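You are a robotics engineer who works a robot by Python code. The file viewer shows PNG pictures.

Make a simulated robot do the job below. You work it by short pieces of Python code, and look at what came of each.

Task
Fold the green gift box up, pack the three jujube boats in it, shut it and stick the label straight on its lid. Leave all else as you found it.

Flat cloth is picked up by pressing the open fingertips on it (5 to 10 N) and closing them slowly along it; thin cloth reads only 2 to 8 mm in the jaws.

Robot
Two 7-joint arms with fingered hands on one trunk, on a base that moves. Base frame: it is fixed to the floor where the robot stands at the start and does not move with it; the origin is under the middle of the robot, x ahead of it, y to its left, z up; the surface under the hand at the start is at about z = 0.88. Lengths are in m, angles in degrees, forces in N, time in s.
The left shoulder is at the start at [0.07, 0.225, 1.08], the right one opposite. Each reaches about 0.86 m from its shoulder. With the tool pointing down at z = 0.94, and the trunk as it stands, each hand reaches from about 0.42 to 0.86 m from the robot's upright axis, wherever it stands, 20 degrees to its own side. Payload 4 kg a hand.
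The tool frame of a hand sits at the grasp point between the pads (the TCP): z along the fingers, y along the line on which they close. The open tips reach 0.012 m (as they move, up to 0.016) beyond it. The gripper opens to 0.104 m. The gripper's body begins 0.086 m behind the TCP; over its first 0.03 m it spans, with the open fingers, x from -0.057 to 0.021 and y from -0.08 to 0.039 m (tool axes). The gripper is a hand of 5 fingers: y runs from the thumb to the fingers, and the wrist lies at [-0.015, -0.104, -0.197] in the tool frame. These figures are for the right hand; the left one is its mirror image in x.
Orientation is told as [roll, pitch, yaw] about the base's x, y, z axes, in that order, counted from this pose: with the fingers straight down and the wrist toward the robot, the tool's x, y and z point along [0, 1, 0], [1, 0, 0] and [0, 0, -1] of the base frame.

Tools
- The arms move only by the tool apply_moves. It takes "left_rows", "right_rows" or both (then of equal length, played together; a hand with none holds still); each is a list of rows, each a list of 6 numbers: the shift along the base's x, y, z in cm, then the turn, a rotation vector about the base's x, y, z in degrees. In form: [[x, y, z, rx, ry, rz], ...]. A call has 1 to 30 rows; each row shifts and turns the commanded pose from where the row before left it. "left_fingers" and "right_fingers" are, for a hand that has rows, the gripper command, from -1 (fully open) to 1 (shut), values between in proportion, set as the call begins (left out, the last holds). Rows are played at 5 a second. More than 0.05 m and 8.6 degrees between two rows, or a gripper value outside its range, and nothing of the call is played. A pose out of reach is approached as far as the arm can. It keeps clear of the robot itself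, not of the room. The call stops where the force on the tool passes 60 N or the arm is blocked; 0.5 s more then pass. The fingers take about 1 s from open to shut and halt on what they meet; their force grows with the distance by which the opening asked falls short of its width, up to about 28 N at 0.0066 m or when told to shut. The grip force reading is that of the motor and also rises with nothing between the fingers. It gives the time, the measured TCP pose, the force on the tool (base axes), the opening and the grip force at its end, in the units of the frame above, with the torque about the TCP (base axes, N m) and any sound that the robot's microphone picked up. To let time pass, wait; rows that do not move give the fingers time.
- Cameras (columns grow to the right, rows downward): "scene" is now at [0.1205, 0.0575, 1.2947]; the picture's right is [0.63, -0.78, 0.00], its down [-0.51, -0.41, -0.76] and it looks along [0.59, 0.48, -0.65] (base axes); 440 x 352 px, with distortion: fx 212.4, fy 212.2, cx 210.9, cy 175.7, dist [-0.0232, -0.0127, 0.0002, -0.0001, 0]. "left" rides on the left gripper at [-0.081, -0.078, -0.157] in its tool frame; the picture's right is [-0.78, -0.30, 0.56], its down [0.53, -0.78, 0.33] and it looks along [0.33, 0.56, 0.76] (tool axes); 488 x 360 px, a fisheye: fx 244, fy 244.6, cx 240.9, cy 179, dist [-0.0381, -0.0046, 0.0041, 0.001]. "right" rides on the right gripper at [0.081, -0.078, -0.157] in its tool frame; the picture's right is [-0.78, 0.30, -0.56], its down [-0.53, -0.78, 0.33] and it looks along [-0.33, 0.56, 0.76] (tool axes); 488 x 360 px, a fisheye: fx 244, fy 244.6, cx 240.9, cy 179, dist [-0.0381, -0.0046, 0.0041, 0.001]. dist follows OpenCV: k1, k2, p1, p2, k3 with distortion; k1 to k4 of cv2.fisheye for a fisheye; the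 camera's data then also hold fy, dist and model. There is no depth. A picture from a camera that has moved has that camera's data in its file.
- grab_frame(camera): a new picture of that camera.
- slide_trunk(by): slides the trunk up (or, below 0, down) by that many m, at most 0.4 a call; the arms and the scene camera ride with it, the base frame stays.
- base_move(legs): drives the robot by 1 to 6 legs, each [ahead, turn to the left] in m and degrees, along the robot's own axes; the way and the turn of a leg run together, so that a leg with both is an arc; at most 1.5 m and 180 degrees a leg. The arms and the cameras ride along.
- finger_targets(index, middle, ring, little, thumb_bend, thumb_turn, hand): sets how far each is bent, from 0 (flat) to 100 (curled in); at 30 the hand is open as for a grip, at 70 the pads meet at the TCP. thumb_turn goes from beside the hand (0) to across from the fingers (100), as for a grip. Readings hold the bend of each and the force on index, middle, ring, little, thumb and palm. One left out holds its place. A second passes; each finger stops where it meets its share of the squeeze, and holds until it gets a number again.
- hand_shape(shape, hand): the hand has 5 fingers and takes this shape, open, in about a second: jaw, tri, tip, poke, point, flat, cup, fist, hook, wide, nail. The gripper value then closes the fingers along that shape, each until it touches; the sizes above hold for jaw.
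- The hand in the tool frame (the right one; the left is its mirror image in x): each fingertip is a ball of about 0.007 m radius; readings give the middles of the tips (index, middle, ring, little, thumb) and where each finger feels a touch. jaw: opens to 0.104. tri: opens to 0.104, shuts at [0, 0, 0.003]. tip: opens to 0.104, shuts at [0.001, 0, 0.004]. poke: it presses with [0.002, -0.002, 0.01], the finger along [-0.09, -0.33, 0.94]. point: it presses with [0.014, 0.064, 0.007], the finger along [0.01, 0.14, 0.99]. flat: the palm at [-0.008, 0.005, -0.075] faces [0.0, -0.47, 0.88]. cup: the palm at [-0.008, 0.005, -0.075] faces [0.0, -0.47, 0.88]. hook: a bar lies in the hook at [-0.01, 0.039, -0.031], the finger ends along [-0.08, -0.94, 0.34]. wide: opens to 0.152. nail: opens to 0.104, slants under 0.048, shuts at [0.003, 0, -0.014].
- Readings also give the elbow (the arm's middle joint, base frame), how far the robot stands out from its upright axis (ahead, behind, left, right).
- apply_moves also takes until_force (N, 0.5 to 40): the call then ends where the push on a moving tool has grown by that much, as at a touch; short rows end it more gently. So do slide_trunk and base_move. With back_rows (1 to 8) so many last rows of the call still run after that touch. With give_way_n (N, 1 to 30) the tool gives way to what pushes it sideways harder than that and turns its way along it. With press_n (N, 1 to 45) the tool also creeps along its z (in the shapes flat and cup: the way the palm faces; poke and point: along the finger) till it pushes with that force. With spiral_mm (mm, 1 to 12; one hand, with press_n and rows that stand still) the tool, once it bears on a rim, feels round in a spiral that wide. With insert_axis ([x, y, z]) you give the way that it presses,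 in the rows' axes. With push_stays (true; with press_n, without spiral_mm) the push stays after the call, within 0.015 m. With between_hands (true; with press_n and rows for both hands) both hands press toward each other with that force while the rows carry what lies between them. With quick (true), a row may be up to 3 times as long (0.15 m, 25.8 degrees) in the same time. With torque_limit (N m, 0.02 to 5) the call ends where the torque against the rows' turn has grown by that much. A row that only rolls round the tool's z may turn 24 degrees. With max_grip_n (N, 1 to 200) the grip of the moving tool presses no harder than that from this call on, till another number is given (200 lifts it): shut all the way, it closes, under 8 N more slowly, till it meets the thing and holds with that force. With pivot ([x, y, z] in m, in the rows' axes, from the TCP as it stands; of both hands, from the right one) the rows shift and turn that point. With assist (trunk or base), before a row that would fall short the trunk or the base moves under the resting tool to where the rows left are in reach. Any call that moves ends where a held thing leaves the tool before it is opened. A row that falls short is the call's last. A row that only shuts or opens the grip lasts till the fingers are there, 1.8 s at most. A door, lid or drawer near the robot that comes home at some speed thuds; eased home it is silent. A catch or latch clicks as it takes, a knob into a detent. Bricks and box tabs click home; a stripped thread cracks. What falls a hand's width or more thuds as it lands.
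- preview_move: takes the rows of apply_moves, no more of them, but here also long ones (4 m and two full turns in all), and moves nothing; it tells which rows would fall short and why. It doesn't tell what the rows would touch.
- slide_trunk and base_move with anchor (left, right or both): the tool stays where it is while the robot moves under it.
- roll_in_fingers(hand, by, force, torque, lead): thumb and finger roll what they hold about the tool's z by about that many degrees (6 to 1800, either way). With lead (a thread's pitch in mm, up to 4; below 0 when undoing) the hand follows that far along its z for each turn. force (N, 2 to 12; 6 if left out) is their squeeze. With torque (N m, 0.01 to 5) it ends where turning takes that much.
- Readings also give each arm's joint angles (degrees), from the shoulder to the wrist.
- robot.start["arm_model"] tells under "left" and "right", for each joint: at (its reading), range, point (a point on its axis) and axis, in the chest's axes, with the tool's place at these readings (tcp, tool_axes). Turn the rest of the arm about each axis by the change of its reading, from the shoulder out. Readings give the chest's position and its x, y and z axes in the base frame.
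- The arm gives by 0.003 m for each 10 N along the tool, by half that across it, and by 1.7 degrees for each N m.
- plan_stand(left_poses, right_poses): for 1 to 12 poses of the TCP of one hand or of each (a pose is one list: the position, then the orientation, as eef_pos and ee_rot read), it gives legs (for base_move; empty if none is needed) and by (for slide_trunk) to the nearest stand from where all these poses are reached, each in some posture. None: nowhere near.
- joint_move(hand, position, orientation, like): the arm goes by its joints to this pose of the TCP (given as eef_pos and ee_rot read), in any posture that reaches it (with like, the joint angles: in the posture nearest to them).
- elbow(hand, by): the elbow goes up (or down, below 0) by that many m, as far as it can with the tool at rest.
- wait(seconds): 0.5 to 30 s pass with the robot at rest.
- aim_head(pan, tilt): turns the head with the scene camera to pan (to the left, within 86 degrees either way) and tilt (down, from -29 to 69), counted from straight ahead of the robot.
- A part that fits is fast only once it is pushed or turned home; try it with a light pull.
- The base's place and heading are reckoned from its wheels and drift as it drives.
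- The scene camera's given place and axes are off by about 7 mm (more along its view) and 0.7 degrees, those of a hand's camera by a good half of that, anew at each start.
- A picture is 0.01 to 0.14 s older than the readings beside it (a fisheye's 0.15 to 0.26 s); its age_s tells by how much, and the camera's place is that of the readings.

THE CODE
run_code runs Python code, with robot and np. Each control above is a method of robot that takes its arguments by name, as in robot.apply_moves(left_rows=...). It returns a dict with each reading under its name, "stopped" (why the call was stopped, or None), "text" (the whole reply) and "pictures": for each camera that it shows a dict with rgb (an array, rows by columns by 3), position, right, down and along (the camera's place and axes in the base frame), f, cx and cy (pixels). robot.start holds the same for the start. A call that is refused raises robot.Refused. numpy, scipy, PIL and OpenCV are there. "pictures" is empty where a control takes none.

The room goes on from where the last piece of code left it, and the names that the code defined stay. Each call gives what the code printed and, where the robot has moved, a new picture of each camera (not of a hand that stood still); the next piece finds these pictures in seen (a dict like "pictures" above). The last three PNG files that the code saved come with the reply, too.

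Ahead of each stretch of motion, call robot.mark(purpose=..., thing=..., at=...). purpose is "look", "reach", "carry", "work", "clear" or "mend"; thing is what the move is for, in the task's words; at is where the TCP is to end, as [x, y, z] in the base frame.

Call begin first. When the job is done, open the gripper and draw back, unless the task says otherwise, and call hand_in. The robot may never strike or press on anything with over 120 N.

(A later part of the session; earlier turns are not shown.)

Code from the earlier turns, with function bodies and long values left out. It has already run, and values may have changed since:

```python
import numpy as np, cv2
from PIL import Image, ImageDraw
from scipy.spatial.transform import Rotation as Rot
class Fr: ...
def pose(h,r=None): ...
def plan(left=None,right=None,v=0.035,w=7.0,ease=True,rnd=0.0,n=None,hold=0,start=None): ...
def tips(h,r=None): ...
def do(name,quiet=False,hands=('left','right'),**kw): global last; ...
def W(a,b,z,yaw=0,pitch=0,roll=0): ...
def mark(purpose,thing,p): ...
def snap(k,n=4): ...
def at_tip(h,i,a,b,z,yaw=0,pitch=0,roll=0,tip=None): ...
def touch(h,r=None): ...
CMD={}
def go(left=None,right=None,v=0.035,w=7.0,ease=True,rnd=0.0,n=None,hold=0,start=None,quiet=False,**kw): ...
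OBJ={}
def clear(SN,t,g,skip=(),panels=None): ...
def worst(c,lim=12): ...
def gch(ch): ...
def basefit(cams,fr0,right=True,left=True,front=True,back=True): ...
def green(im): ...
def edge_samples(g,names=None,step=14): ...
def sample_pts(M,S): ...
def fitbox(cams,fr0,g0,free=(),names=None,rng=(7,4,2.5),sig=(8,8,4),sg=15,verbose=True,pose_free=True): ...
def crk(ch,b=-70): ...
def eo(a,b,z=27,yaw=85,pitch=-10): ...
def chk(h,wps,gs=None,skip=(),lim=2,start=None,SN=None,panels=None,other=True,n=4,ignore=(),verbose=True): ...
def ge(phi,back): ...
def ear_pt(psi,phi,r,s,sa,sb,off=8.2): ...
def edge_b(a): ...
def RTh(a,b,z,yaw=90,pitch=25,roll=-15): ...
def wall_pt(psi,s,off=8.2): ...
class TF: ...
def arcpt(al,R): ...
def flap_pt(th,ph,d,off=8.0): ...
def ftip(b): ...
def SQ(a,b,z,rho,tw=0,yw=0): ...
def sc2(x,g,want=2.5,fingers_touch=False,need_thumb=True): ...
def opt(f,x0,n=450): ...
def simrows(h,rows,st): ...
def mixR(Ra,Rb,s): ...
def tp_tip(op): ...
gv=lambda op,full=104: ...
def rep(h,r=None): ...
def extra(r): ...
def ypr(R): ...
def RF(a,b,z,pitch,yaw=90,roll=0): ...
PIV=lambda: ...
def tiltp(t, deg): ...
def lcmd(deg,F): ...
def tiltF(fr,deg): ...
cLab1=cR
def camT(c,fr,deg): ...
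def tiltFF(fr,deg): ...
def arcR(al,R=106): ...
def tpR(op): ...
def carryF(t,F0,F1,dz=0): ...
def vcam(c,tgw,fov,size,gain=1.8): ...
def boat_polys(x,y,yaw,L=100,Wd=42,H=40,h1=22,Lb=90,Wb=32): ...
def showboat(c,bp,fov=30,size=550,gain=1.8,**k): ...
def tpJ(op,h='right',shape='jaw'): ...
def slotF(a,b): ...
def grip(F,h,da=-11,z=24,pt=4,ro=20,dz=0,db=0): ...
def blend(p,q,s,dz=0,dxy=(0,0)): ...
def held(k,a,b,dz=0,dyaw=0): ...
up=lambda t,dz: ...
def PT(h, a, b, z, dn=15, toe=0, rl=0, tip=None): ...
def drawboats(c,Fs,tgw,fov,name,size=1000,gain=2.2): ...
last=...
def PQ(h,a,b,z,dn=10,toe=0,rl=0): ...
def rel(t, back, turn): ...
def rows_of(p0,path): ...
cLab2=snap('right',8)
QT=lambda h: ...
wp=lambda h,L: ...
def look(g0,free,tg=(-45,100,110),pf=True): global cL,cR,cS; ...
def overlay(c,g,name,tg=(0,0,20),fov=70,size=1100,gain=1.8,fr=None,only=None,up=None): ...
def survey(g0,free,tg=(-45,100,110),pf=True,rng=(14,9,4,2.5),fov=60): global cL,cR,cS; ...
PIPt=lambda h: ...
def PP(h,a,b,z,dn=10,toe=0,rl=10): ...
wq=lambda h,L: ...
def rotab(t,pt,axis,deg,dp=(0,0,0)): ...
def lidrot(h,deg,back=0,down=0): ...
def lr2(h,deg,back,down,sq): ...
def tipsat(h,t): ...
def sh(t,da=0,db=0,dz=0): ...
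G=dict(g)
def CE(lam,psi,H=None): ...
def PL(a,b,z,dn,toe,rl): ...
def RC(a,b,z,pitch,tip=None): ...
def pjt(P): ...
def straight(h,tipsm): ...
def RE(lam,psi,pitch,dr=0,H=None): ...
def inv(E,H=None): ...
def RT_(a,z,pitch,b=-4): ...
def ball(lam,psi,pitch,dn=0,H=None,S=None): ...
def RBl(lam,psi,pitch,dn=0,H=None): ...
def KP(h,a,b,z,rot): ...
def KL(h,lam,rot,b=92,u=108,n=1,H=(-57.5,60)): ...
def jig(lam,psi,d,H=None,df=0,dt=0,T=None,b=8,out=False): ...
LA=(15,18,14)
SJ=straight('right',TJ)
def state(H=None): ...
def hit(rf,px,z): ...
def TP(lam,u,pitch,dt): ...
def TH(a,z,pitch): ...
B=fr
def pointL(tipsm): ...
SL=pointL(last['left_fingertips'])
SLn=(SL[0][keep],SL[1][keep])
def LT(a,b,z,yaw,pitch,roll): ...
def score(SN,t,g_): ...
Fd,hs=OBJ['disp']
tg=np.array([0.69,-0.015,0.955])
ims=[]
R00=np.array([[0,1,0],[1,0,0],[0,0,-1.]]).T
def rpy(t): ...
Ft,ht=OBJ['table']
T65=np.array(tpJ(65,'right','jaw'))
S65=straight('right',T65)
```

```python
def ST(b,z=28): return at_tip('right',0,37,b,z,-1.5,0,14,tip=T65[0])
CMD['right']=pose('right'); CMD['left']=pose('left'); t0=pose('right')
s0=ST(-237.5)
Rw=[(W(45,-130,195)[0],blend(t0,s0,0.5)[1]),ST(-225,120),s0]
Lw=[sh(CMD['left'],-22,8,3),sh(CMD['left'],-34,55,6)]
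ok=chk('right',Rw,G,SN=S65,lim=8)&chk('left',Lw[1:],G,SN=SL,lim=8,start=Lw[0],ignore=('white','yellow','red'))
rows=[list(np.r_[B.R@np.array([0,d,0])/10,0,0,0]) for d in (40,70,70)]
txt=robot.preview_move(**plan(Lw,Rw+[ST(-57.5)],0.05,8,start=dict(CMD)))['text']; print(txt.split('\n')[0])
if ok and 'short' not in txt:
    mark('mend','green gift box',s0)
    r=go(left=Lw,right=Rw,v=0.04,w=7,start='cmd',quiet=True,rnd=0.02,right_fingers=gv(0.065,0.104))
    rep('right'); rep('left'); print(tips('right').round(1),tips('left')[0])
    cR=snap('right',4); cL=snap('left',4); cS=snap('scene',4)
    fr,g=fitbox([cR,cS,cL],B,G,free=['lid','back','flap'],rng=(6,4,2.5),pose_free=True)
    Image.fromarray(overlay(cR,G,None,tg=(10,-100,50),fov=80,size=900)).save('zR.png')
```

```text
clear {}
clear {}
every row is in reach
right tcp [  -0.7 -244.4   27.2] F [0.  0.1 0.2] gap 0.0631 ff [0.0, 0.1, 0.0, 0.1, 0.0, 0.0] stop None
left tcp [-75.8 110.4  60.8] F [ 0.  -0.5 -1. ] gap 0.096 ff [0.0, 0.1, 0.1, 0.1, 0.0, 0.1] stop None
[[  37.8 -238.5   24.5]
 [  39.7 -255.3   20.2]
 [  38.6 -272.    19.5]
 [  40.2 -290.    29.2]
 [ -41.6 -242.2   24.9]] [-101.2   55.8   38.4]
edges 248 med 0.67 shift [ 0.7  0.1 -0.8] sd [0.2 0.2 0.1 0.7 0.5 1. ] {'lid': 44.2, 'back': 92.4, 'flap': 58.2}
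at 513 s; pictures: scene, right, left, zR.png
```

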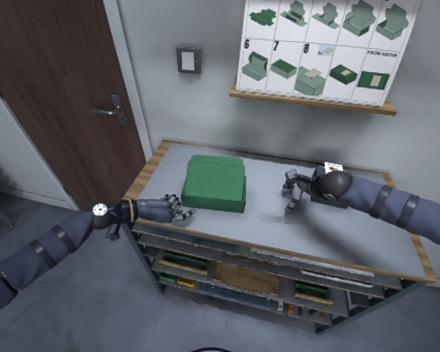

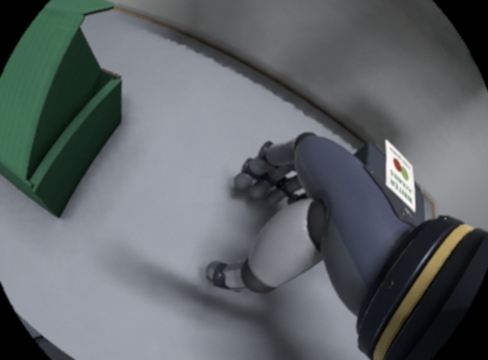

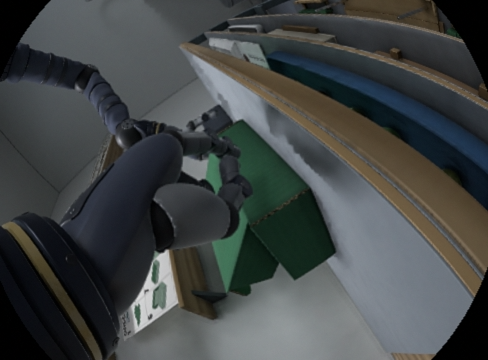

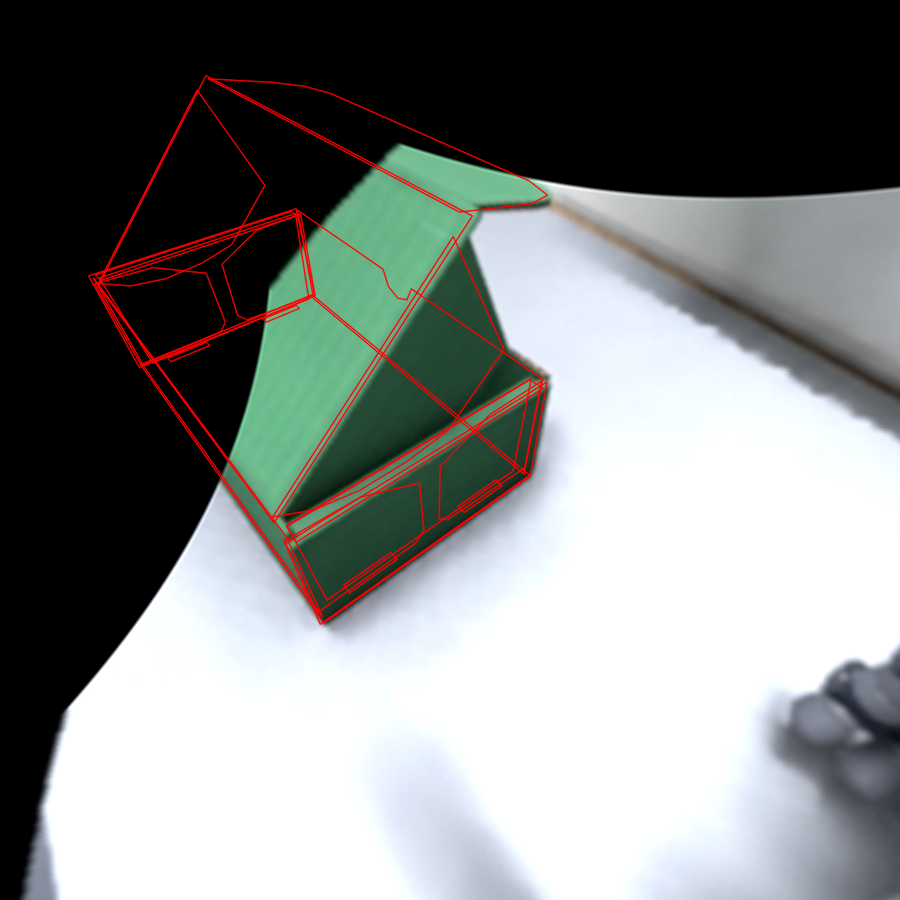

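```python
rows=[[float(v) for v in np.r_[B.R@np.array([0,d,z])/10,0,0,0]] for d,z in ((40,5),(70,0),(70,0))]
mark('mend','white jujube boat',sh(CMD['right'],0,180,5))
r=do('apply_moves',quiet=True,right_rows=rows,quick=True)
CMD['right']=sh(CMD['right'],0,180,5)
rep('right'); print(touch('right'),tips('right')[[0,4]].round(1))
cR=snap('right',4); cL=snap('left',4); cS=snap('scene',4)
o=B.w(np.array([0,0.056,0])); B1=Fr(o[0],o[1],B.yaw,B.o[2])
fr,g=fitbox([cR,cS,cL],B1,G,free=['lid','back','flap'],rng=(16,10,6,4,2.5),pose_free=True)
print(B.l(fr.o)*1000,fr.yaw-B.yaw)
Image.fromarray(np.hstack([overlay(cL,g,None,tg=(0,60,70),fov=60,size=800,fr=fr),overlay(cS,g,None,tg=(0,0,70),fov=40,size=800,gain=1.4,fr=fr)])).save('zR.png')
```

```text
right tcp [ -3.  -65.3  34.9] F [ 0.9 -0.8 -0.5] gap 0.0633 ff [0.4, 0.0, 0.0, 0.0, 0.3, 0.0] stop None
[(0, 'box', [37.3, -53.2, 32.7], 'rel', [0.6, 5.5, 0.8]), (4, 'box', [-43.7, -56.8, 33.4], 'rel', [0.4, 8.0, 0.9])] [[ 36.7 -58.7  31.8]
 [-44.1 -64.8  32.5]]
edges 238 med 1.0 shift [-7.4 -8.   2.1] sd [0.2 0.2 0.1 0.2 0.2 0.3] {'lid': 49.3, 'back': 85.0, 'flap': 48.5}
[-7.38886373 47.9950034   0.        ] 2.052080980671871
at 514 s; pictures: scene, right, zR.png
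```

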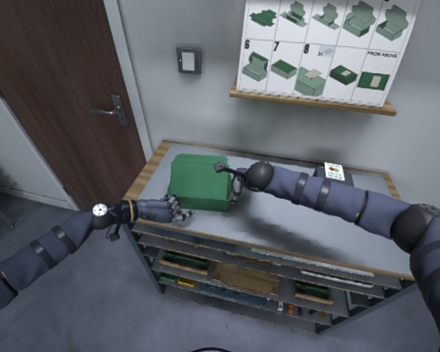

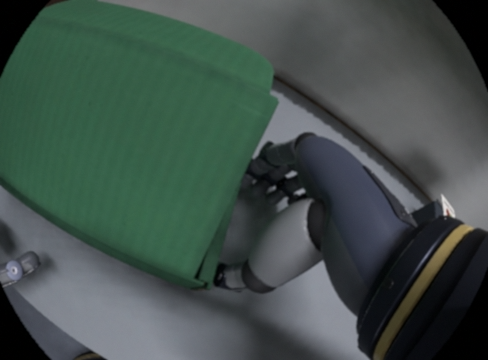

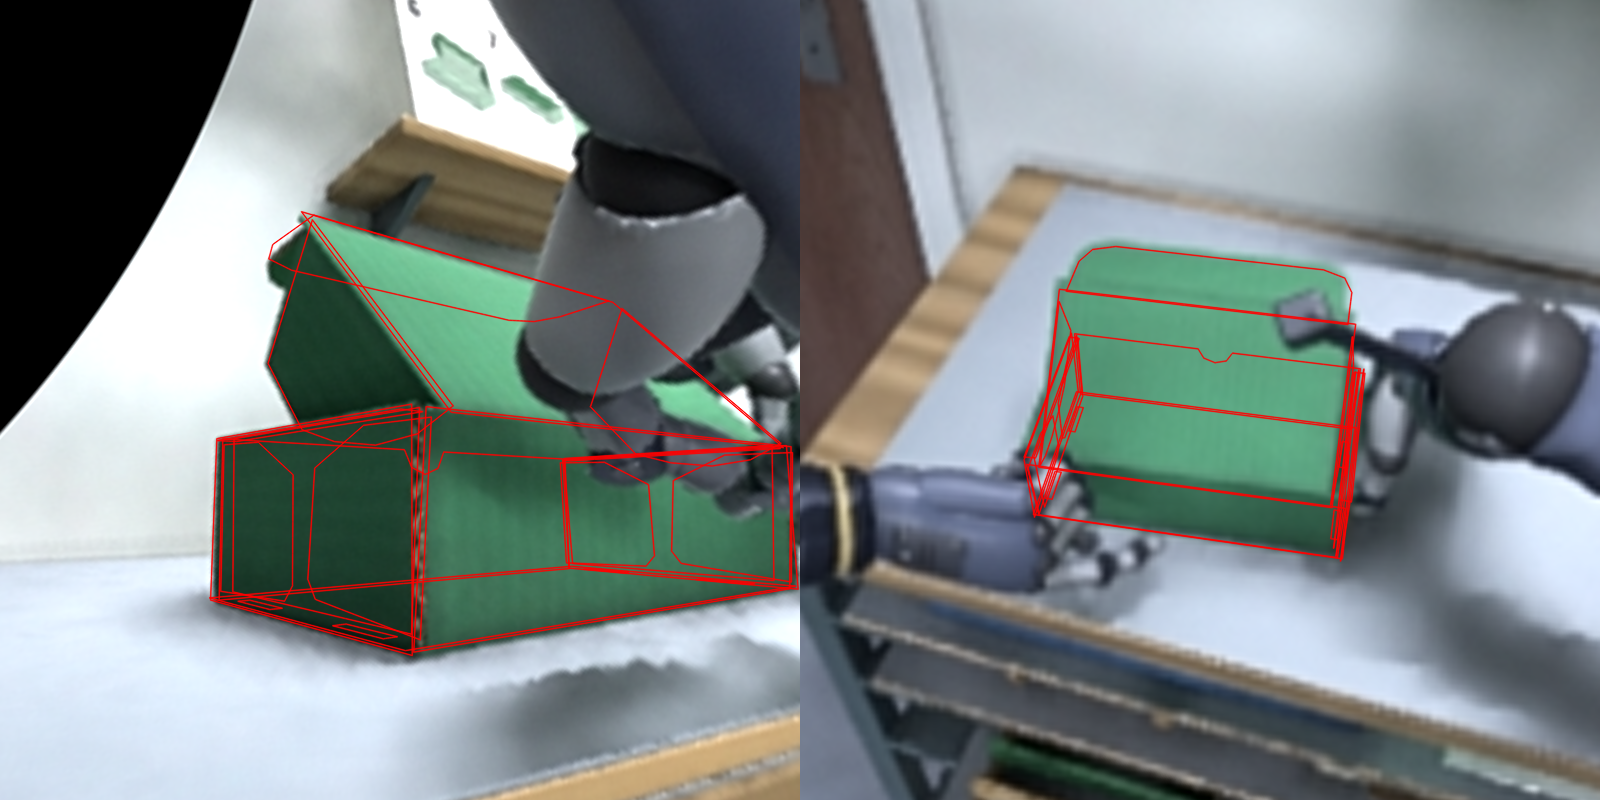

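```python
B=fr; G.update(lid=49,back=88,flap=54)
t0=pose('right'); CMD['right']=t0; vw=W(78,19,178,0,20)
Rw=[sh(t0,0,-14,10),(sh(t0,8,-22,130)[0],blend(t0,vw,0.45)[1]),(W(55,-50,190)[0],blend(t0,vw,0.85)[1]),vw]
ok=chk('right',Rw[1:],G,SN=S65,lim=6,start=Rw[0])
txt=robot.preview_move(**plan(None,Rw,0.04,7,start=dict(CMD),rnd=0.01))['text']; print(txt.split('\n')[0])
if ok and 'short' not in txt:
    mark('reach','tuck flap of the green gift box',vw)
    r=go(right=Rw,v=0.04,w=7,start='cmd',quiet=True,rnd=0.01,right_fingers=gv(0.045,0.104))
    cR=snap('right',14); cL=snap('left',4); cS=snap('scene',4)
    fr,g=fitbox([cR,cS,cL],B,G,free=['lid','back','flap'],rng=(10,6,4,2.5),pose_free=True); B=fr
    im,pj,rf=vcam(cR,B.w(np.array([35,88,33])/1000),12,1000,2.6)
    for a_ in range(10,61,10):
        P=pj(np.array([B.w(np.array([a_,b_,33])/1000) for b_ in (66,74)])); cv2.line(im,tuple(P[0].astype(int)),tuple(P[1].astype(int)),(255,0,0),1); cv2.putText(im,'a%d'%a_,tuple(P[0].astype(int)),0,0.6,(255,0,0))
    for b_ in (80,85,90,95,100):
        P=pj(np.array([B.w(np.array([a_,b_,33])/1000) for a_ in (48,66)])); cv2.line(im,tuple(P[0].astype(int)),tuple(P[1].astype(int)),(255,0,255),1); cv2.putText(im,'%d'%b_,tuple(P[1].astype(int)),0,0.6,(255,0,255))
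    Image.fromarray(im).save('zR.png'); print(B.l(np.array(cR['position']))*1000)
```

```text
clear {}
right hand would fall short: row 9, 10 (row 9: the arm is stretched; short by 0.008 m and 0.0 degrees; no clear posture reaches the last pose from here; it does with the base 0.1 m ahead and 0.0 to the left; it does with the tool turned by [24.0, -17.0, -7.0] degrees about the base axes; with assist the robot looks for a place from which the rows are in reach)
at 514 s; pictures: scene
```

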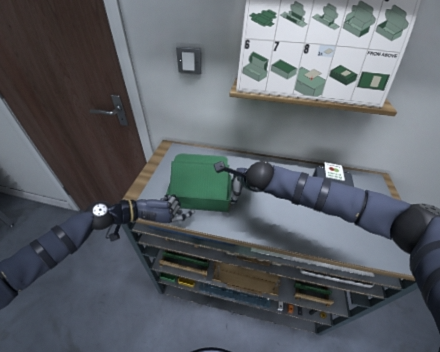

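```python
tg=np.array([0.69,-0.015,0.955]); V=[]
for c in (cLab1,cLab2):
    o=np.array(c['position']); V.append(vcam(c,tg,np.degrees(2*np.arctan(0.12/np.linalg.norm(o-tg))),900,1.6))
def tri2(rs):
    A_=np.zeros((3,3)); b_=np.zeros(3)
    for o,d in rs: M_=np.eye(3)-np.outer(d,d); A_+=M_; b_+=M_@o
    p=np.linalg.solve(A_,b_); return p,[np.linalg.norm(np.cross(p-o,d)) for o,d in rs]
for nm,p1,p2 in (('near-left',(265,430),(1268-900,455)),('near-right',(432,578),(1503-900,431)),('far-left',(483,301),(1186-900,391)),('disp far-left',(345,312),(1107-900,428))):
    p,e=tri2([V[0][2](*p1),V[1][2](*p2)]); print(nm,(p*1000).round(1),np.round(np.array(e)*1000,1))
o,d=V[1][2](1378-900,379)
for z in (0.962,0.965,0.968): print('far-right',((o+d*(z-o[2])/d[2])*1000).round(1))
Fw,hw=OBJ['wall']; print([ (Fw.w(np.array([-0.05,y,0]))).round(3) for y in (-0.3,-0.1,0.1)])
Fs,hs_=OBJ['shelf']; print([ (Fs.w(np.array([-0.05,y,0]))).round(3) for y in (-0.253,0,0.253)])
Image.fromarray(np.hstack([vcam(cLab1,np.array([0.72,-0.015,0.962]),42,900,2.6)[0],vcam(cLab2,np.array([0.715,0.0,0.96]),18,900,1.5)[0]])).save('zLab.png')
```

```text
near-left [656.2  17.9 964. ] [0.4 0.4]
near-right [656.9 -42.8 964.7] [0.3 0.3]
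far-left [737.   17.4 964.2] [1.1 1.1]
disp far-left [703.8  46.  962.3] [1. 1.]
far-right [751.6 -49.  962. ]
far-right [735.8 -42.3 965. ]
far-right [719.9 -35.6 968. ]
[array([ 0.841, -0.099,  0.889]), array([0.825, 0.1  , 0.889]), array([0.808, 0.3  , 0.889])]
[array([ 0.72 , -0.12 ,  1.185]), array([0.7  , 0.132, 1.185]), array([0.68 , 0.385, 1.185])]
at 514 s; pictures: zLab.png
```

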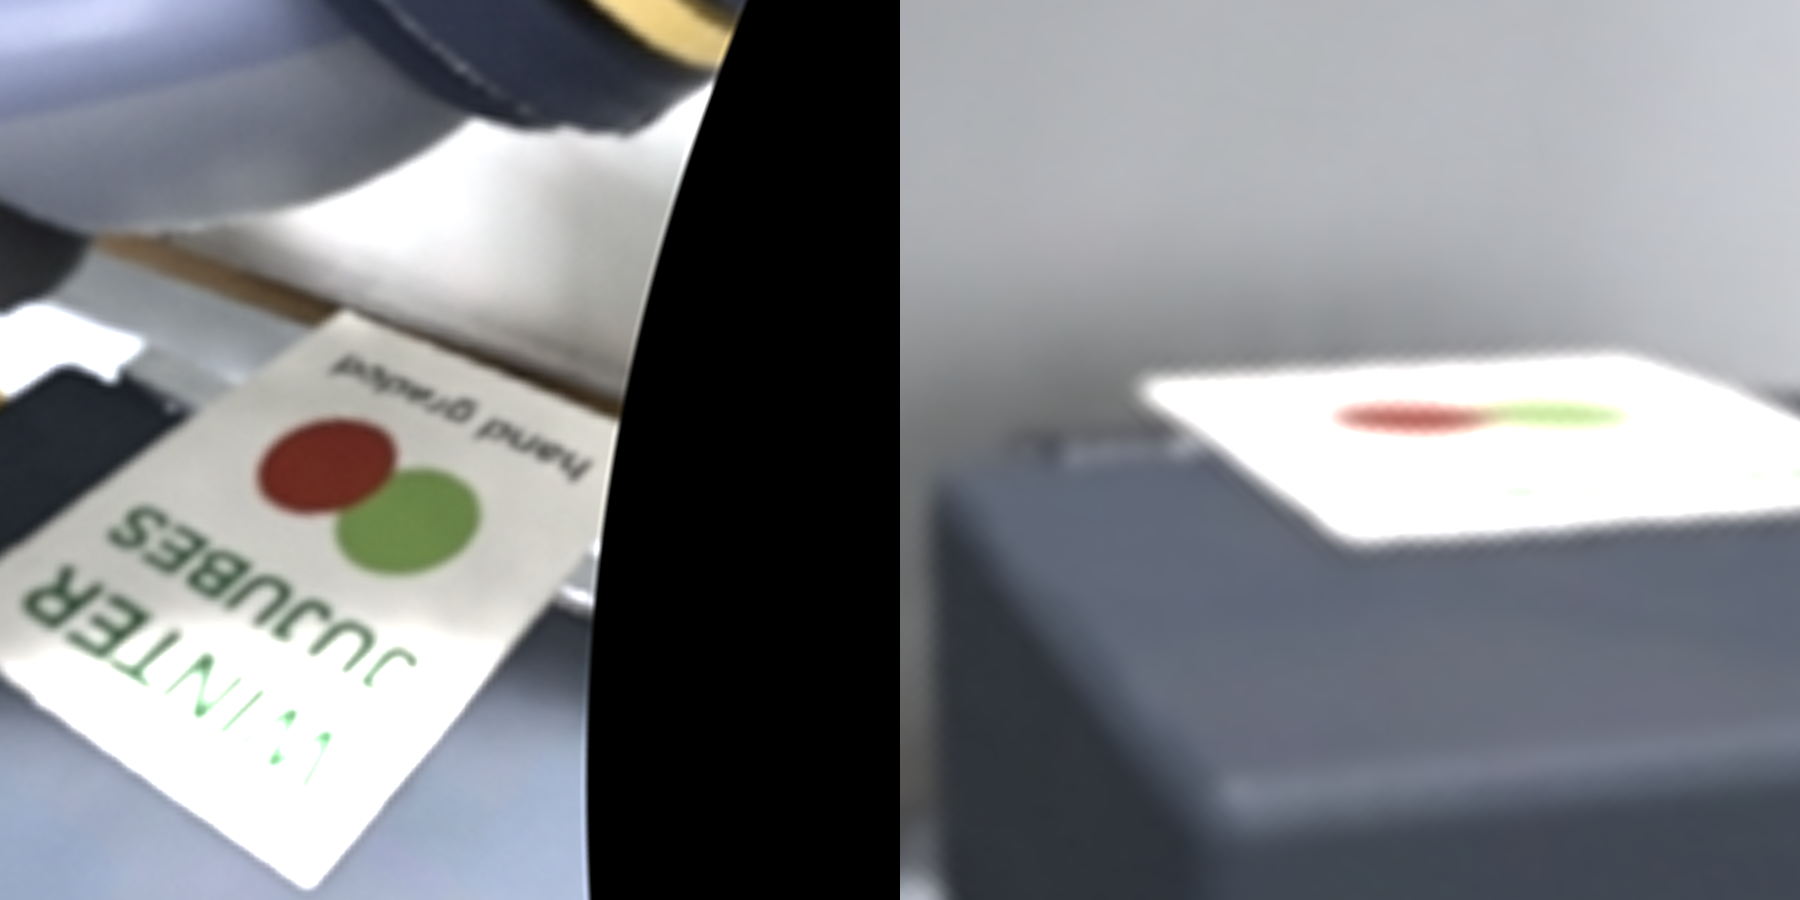

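```python
HH=np.array([-58.6,60.0])
def reach(ws,h='right',v=0.08):
    return robot.preview_move(**plan(ws if h=='left' else None,ws if h=='right' else None,v,12,start=dict(CMD)))['text'].split('\n')[0][:130]
base_=[sh(t0,0,-14,10),(sh(t0,8,-22,130)[0],blend(t0,vw,0.45)[1])]
for a_,z_,p_,rl in [(60,176,16,0),(50,176,15,0),(60,172,12,0),(65,170,15,5),(45,175,12,0)]:
    v_=W(a_,19,z_,0,p_,rl); print((a_,z_,p_,rl),(B.l(v_[0]+v_[1]@np.array([0.081,-0.078,-0.157]))*1000).round(),worst(clear(SJ,v_,G),25),reach(base_+[v_]))
print(reach(base_+[W(45,19,175,0,5)]+[jig(*x) for x in [(48,54,38),(56,90,35),(62,102,32),(68,105,30)]]+[TP(80,67,-2,3),TP(90,68,-5,3)]))
```

```text
(60, 176, 16, 0) [ 28. 100. 348.] {} every row is in reach
(50, 176, 15, 0) [ 15. 100. 348.] {} every row is in reach
(60, 172, 12, 0) [ 16. 100. 342.] {} every row is in reach
(65, 170, 15, 5) [ 32.  86. 348.] {} every row is in reach
(45, 175, 12, 0) [  1. 100. 345.] {} every row is in reach
every row is in reach
at 514 s; pictures: scene
```

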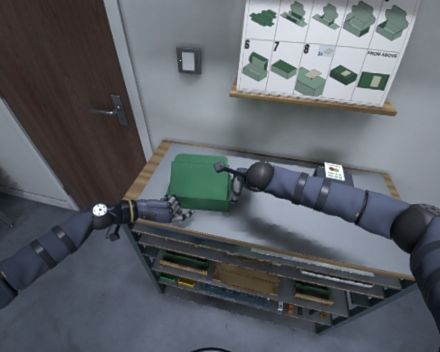

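```python
vw=W(60,23,170,0,16)
Rw=[sh(t0,0,-14,10),(sh(t0,8,-22,130)[0],blend(t0,vw,0.45)[1]),(W(45,-50,184)[0],blend(t0,vw,0.85)[1]),vw]
ok=chk('right',Rw[1:],G,SN=S65,lim=6,start=Rw[0])
txt=robot.preview_move(**plan(None,Rw,0.04,7,start=dict(CMD),rnd=0.01))['text']; print(txt.split('\n')[0])
def corner(name='zR.png',fov=12):
    im,pj,rf=vcam(cR,B.w(np.array([35,88,33])/1000),fov,1000,2.6)
    for a_ in range(10,61,10):
        P=pj(np.array([B.w(np.array([a_,b_,33])/1000) for b_ in (64,72)])); cv2.line(im,tuple(P[0].astype(int)),tuple(P[1].astype(int)),(255,0,0),1); cv2.putText(im,'a%d'%a_,tuple(P[0].astype(int)),0,0.6,(255,0,0))
    for b_ in (80,85,90,95,100):
        P=pj(np.array([B.w(np.array([a_,b_,33])/1000) for a_ in (50,68)])); cv2.line(im,tuple(P[0].astype(int)),tuple(P[1].astype(int)),(255,0,255),1); cv2.putText(im,'%d'%b_,tuple(P[1].astype(int)),0,0.6,(255,0,255))
    Image.fromarray(im).save(name); print(B.l(np.array(cR['position']))*1000)
if ok and 'short' not in txt:
    mark('reach','tuck flap of the green gift box',vw)
    r=go(right=Rw,v=0.04,w=7,start='cmd',quiet=True,rnd=0.01,right_fingers=gv(0.045,0.104))
    cR=snap('right',14); cL=snap('left',4); cS=snap('scene',4)
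    fr,g=fitbox([cR,cS,cL],B,G,free=['lid','back','flap'],rng=(10,6,4,2.5),pose_free=True); B=fr
    corner()
```

```text
clear {}
every row is in reach
edges 263 med 1.16 shift [-0.   5.6 -0.1] sd [0.4 0.2 0.1 0.5 0.5 1.3] {'lid': 42.0, 'back': 91.8, 'flap': 52.2}
[ 30.25145831 100.28024116 338.72413676]
at 517 s; pictures: scene, right, zR.png
```

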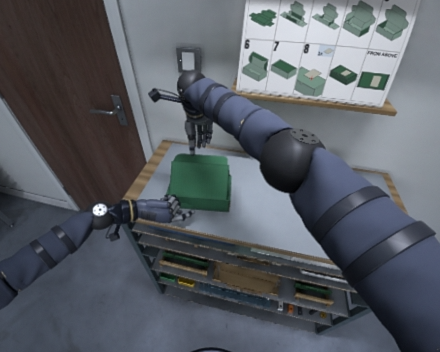

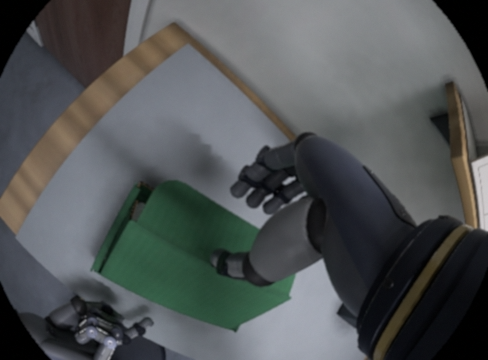

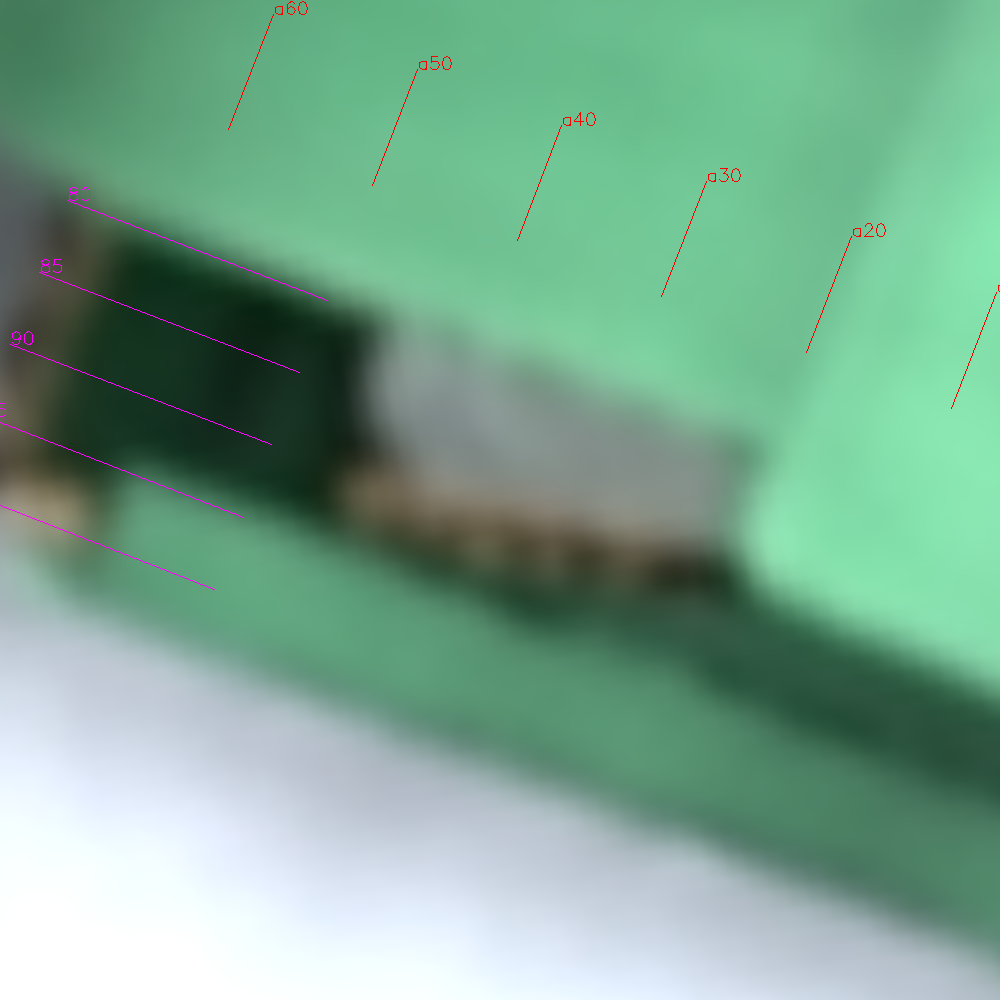

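```python
im,pj,rf=vcam(cR,B.w(np.array([0,170,0])/1000),60,900,1.5)
for b_ in (150,180,210,240):
    P=pj(np.array([B.w(np.array([a_,b_,-2.7])/1000) for a_ in (-60,60)])); cv2.line(im,tuple(P[0].astype(int)),tuple(P[1].astype(int)),(255,0,0),1); cv2.putText(im,'%d'%b_,tuple(P[1].astype(int)),0,0.6,(255,0,0))
Image.fromarray(im).save('zR.png')
CMD['right']=pose('right'); Bk=B
for db in (60,75):
    o=Bk.w(np.array([0,db/1000,0])); B=Fr(o[0],o[1],Bk.yaw,Bk.o[2])
    for bb in (8,-15):
        print(db,bb,reach([W(35,bb,170,0,-5)]+[jig(*x,b=bb) for x in [(48,54,38),(56,90,35),(62,102,32),(68,105,30)]]))
    print(reach([PL(-80,0,30,*LA),PL(-66,-10,30,*LA)],'left'))
B=Bk
```

```text
60 8 right hand would fall short: row 6 (row 6: the arm would meet the robot's body; short by 0.011 m and 3.0 degrees; no clear posture
60 -15 every row is in reach
every row is in reach
75 8 right hand would fall short: row 5, 6 (row 5: the arm would meet the robot's body; short by 0.004 m and 2.0 degrees; no clear post
75 -15 right hand would fall short: row 6 (row 6: the arm is stretched; short by 0.005 m and 2.0 degrees; the last pose is in reach with 
every row is in reach
at 517 s; pictures: scene, zR.png
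```

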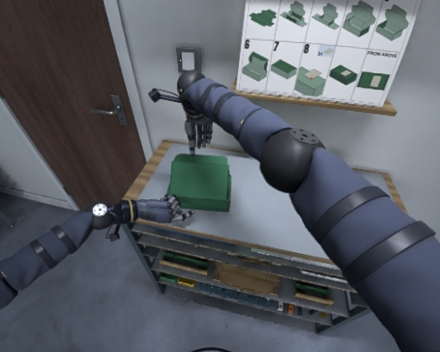

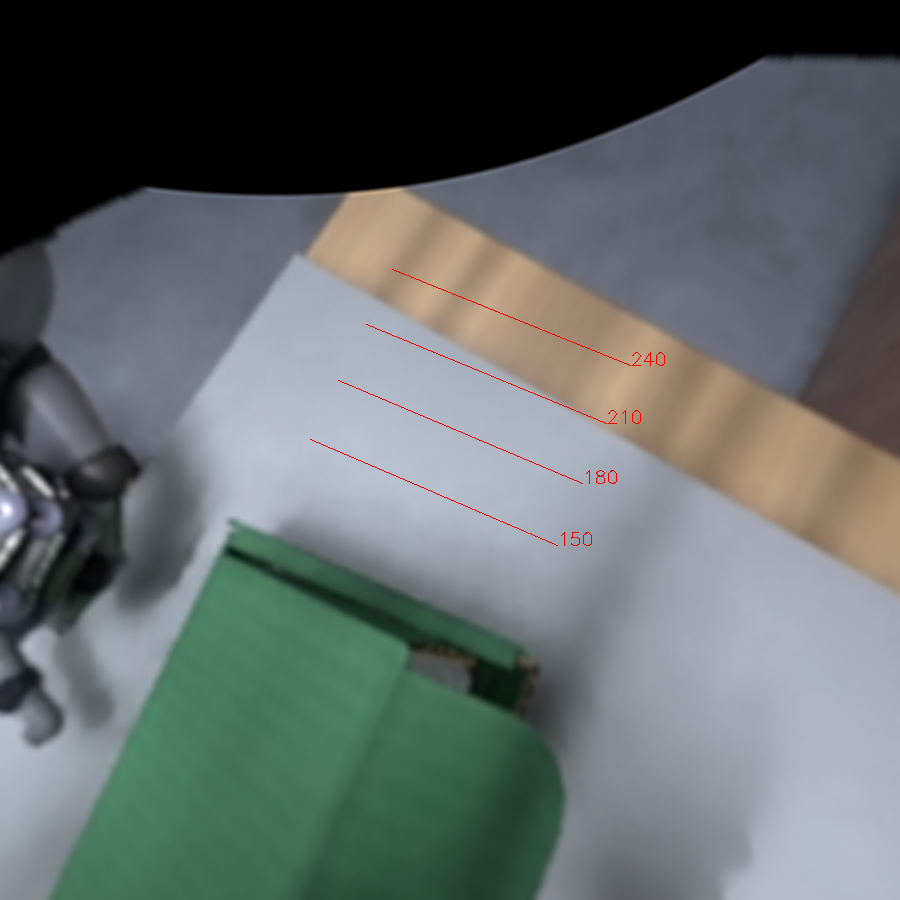

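```python
import inspect
print(B.__dict__ if hasattr(B,'__dict__') else B)
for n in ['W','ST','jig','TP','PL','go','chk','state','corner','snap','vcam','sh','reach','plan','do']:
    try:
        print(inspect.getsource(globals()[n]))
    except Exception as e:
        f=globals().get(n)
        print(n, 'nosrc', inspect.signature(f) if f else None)
print(G)
print(pose('right'),pose('left'))
```

```text
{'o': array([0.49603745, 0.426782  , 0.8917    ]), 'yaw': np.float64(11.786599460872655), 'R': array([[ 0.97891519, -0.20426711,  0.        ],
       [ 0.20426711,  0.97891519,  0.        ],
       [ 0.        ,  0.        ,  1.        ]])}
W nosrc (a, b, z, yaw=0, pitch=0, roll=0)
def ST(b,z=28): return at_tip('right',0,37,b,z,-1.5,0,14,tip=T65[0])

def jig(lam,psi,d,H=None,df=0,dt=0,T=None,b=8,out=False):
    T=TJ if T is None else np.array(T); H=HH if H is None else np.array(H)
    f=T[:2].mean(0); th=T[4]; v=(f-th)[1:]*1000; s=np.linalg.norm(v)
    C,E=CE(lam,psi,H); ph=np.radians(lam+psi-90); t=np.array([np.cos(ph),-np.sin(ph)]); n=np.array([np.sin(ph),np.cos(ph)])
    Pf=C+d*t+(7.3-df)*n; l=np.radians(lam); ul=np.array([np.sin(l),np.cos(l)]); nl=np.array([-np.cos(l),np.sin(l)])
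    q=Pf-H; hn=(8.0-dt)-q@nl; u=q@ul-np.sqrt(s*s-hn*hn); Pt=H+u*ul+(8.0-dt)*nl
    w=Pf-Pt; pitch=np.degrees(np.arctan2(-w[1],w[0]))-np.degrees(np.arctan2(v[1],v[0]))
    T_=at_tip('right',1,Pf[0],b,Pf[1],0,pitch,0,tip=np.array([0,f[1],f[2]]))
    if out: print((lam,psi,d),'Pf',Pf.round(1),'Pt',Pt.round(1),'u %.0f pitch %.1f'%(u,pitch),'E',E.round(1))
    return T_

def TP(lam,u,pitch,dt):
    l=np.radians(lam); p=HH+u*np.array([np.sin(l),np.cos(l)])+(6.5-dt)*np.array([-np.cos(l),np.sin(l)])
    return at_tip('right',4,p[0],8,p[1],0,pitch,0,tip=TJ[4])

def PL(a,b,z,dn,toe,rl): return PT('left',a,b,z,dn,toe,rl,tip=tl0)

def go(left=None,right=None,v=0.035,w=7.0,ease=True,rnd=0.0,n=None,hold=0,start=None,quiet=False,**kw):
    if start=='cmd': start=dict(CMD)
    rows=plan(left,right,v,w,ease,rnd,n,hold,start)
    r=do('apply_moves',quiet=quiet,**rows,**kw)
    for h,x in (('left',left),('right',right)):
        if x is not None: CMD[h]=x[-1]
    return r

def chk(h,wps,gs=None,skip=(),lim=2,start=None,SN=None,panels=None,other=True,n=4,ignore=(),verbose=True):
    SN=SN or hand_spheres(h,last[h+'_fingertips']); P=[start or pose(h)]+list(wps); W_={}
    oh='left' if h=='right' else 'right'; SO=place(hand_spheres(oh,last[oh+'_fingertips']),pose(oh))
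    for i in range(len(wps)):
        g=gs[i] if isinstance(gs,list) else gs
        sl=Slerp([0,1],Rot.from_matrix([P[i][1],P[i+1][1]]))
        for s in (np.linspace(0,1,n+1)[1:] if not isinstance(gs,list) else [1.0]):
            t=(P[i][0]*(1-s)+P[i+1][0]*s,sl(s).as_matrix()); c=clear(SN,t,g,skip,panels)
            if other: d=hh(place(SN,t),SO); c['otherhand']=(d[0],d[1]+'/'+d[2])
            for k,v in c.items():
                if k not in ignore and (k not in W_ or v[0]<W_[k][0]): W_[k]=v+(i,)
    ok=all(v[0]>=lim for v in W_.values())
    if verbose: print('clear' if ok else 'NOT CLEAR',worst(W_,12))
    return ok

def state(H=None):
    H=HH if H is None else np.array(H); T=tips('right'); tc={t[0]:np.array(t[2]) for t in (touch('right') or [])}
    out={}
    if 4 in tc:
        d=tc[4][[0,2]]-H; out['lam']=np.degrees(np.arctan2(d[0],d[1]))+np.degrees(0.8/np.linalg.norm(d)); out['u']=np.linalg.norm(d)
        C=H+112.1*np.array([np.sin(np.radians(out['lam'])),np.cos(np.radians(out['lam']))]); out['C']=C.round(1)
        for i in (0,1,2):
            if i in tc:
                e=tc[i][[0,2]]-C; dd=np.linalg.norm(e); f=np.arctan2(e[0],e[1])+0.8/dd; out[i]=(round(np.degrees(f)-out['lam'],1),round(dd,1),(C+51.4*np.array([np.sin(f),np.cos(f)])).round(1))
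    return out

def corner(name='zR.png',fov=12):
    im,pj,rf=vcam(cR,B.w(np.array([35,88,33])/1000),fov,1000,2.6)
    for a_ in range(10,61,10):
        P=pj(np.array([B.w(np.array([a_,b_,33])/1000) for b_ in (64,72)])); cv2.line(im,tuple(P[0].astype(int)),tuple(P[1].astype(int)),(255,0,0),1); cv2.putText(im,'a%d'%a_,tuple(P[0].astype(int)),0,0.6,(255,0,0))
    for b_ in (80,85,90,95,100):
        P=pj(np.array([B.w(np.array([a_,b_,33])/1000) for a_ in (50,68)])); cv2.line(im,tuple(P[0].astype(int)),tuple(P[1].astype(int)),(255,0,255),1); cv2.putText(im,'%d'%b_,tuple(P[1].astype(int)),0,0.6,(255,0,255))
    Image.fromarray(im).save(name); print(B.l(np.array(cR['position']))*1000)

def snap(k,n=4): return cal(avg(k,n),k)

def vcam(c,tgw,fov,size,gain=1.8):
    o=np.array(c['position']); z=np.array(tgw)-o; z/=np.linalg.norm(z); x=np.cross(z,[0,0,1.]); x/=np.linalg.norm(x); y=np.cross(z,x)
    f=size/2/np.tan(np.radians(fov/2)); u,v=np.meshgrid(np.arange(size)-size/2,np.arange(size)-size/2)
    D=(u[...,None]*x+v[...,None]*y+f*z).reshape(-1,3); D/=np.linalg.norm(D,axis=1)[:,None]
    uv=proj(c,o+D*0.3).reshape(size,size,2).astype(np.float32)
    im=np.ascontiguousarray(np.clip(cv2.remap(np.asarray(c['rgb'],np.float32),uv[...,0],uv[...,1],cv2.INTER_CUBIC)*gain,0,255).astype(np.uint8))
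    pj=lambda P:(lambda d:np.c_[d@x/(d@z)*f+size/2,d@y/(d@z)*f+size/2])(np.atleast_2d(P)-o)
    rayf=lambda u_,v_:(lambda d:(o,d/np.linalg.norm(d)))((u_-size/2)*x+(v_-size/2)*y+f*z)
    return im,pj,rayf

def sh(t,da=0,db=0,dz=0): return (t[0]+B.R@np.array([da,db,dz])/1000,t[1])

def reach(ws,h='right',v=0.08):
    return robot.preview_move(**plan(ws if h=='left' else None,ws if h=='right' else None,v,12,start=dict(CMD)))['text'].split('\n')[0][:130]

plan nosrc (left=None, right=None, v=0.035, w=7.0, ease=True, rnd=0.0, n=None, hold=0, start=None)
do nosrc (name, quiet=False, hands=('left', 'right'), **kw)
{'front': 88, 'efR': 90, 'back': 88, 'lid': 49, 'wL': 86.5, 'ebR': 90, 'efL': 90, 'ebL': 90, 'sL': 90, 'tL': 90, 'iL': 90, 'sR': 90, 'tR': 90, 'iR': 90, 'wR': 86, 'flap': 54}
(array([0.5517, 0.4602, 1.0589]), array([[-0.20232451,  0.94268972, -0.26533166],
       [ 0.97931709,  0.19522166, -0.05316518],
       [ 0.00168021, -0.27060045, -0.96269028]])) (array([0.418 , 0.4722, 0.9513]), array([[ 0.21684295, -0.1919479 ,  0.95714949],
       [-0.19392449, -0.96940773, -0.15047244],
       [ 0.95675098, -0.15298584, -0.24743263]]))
at 517 s; pictures: none, as the robot has not moved
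```

```python
cR=snap('right'); cS=snap('scene'); cL=snap('left')
corner('zR.png',14)
def up(c,k=2,gain=1.6): 
    im=np.clip(np.asarray(c['rgb'],np.float32)*gain,0,255).astype(np.uint8); return cv2.resize(im,None,fx=k,fy=k,interpolation=cv2.INTER_CUBIC)
Image.fromarray(up(cS,3,1.3)).save('S.png')
Image.fromarray(up(cR,3,1.8)).save('R.png')
print(OBJ)
```

```text
[ 30.25145831 100.28024116 338.72413676]
{'table': (<Fr object at 0x7f95d79b1430>, array([220.        , 490.37139231,  25.        ])), 'white': (<Fr object at 0x7f95d78db2f0>, array([48.5, 17.5, 16. ])), 'red': (<Fr object at 0x7f95d78c0cb0>, array([48.5, 17.5, 16. ])), 'disp': (<Fr object at 0x7f95d7a2c110>, array([62.5       , 60.05418631, 36.        ])), 'shelf': (<Fr object at 0x7f95d7a2c0b0>, array([ 50.        , 253.29084073, 150.        ])), 'wall': (<Fr object at 0x7f95d7a2c290>, array([ 50.        , 501.71929403, 500.        ])), 'yellow': (<Fr object at 0x7f95d78c1910>, array([48.5, 17.5, 16. ]))}
at 517 s; pictures: zR.png, S.png, R.png
```

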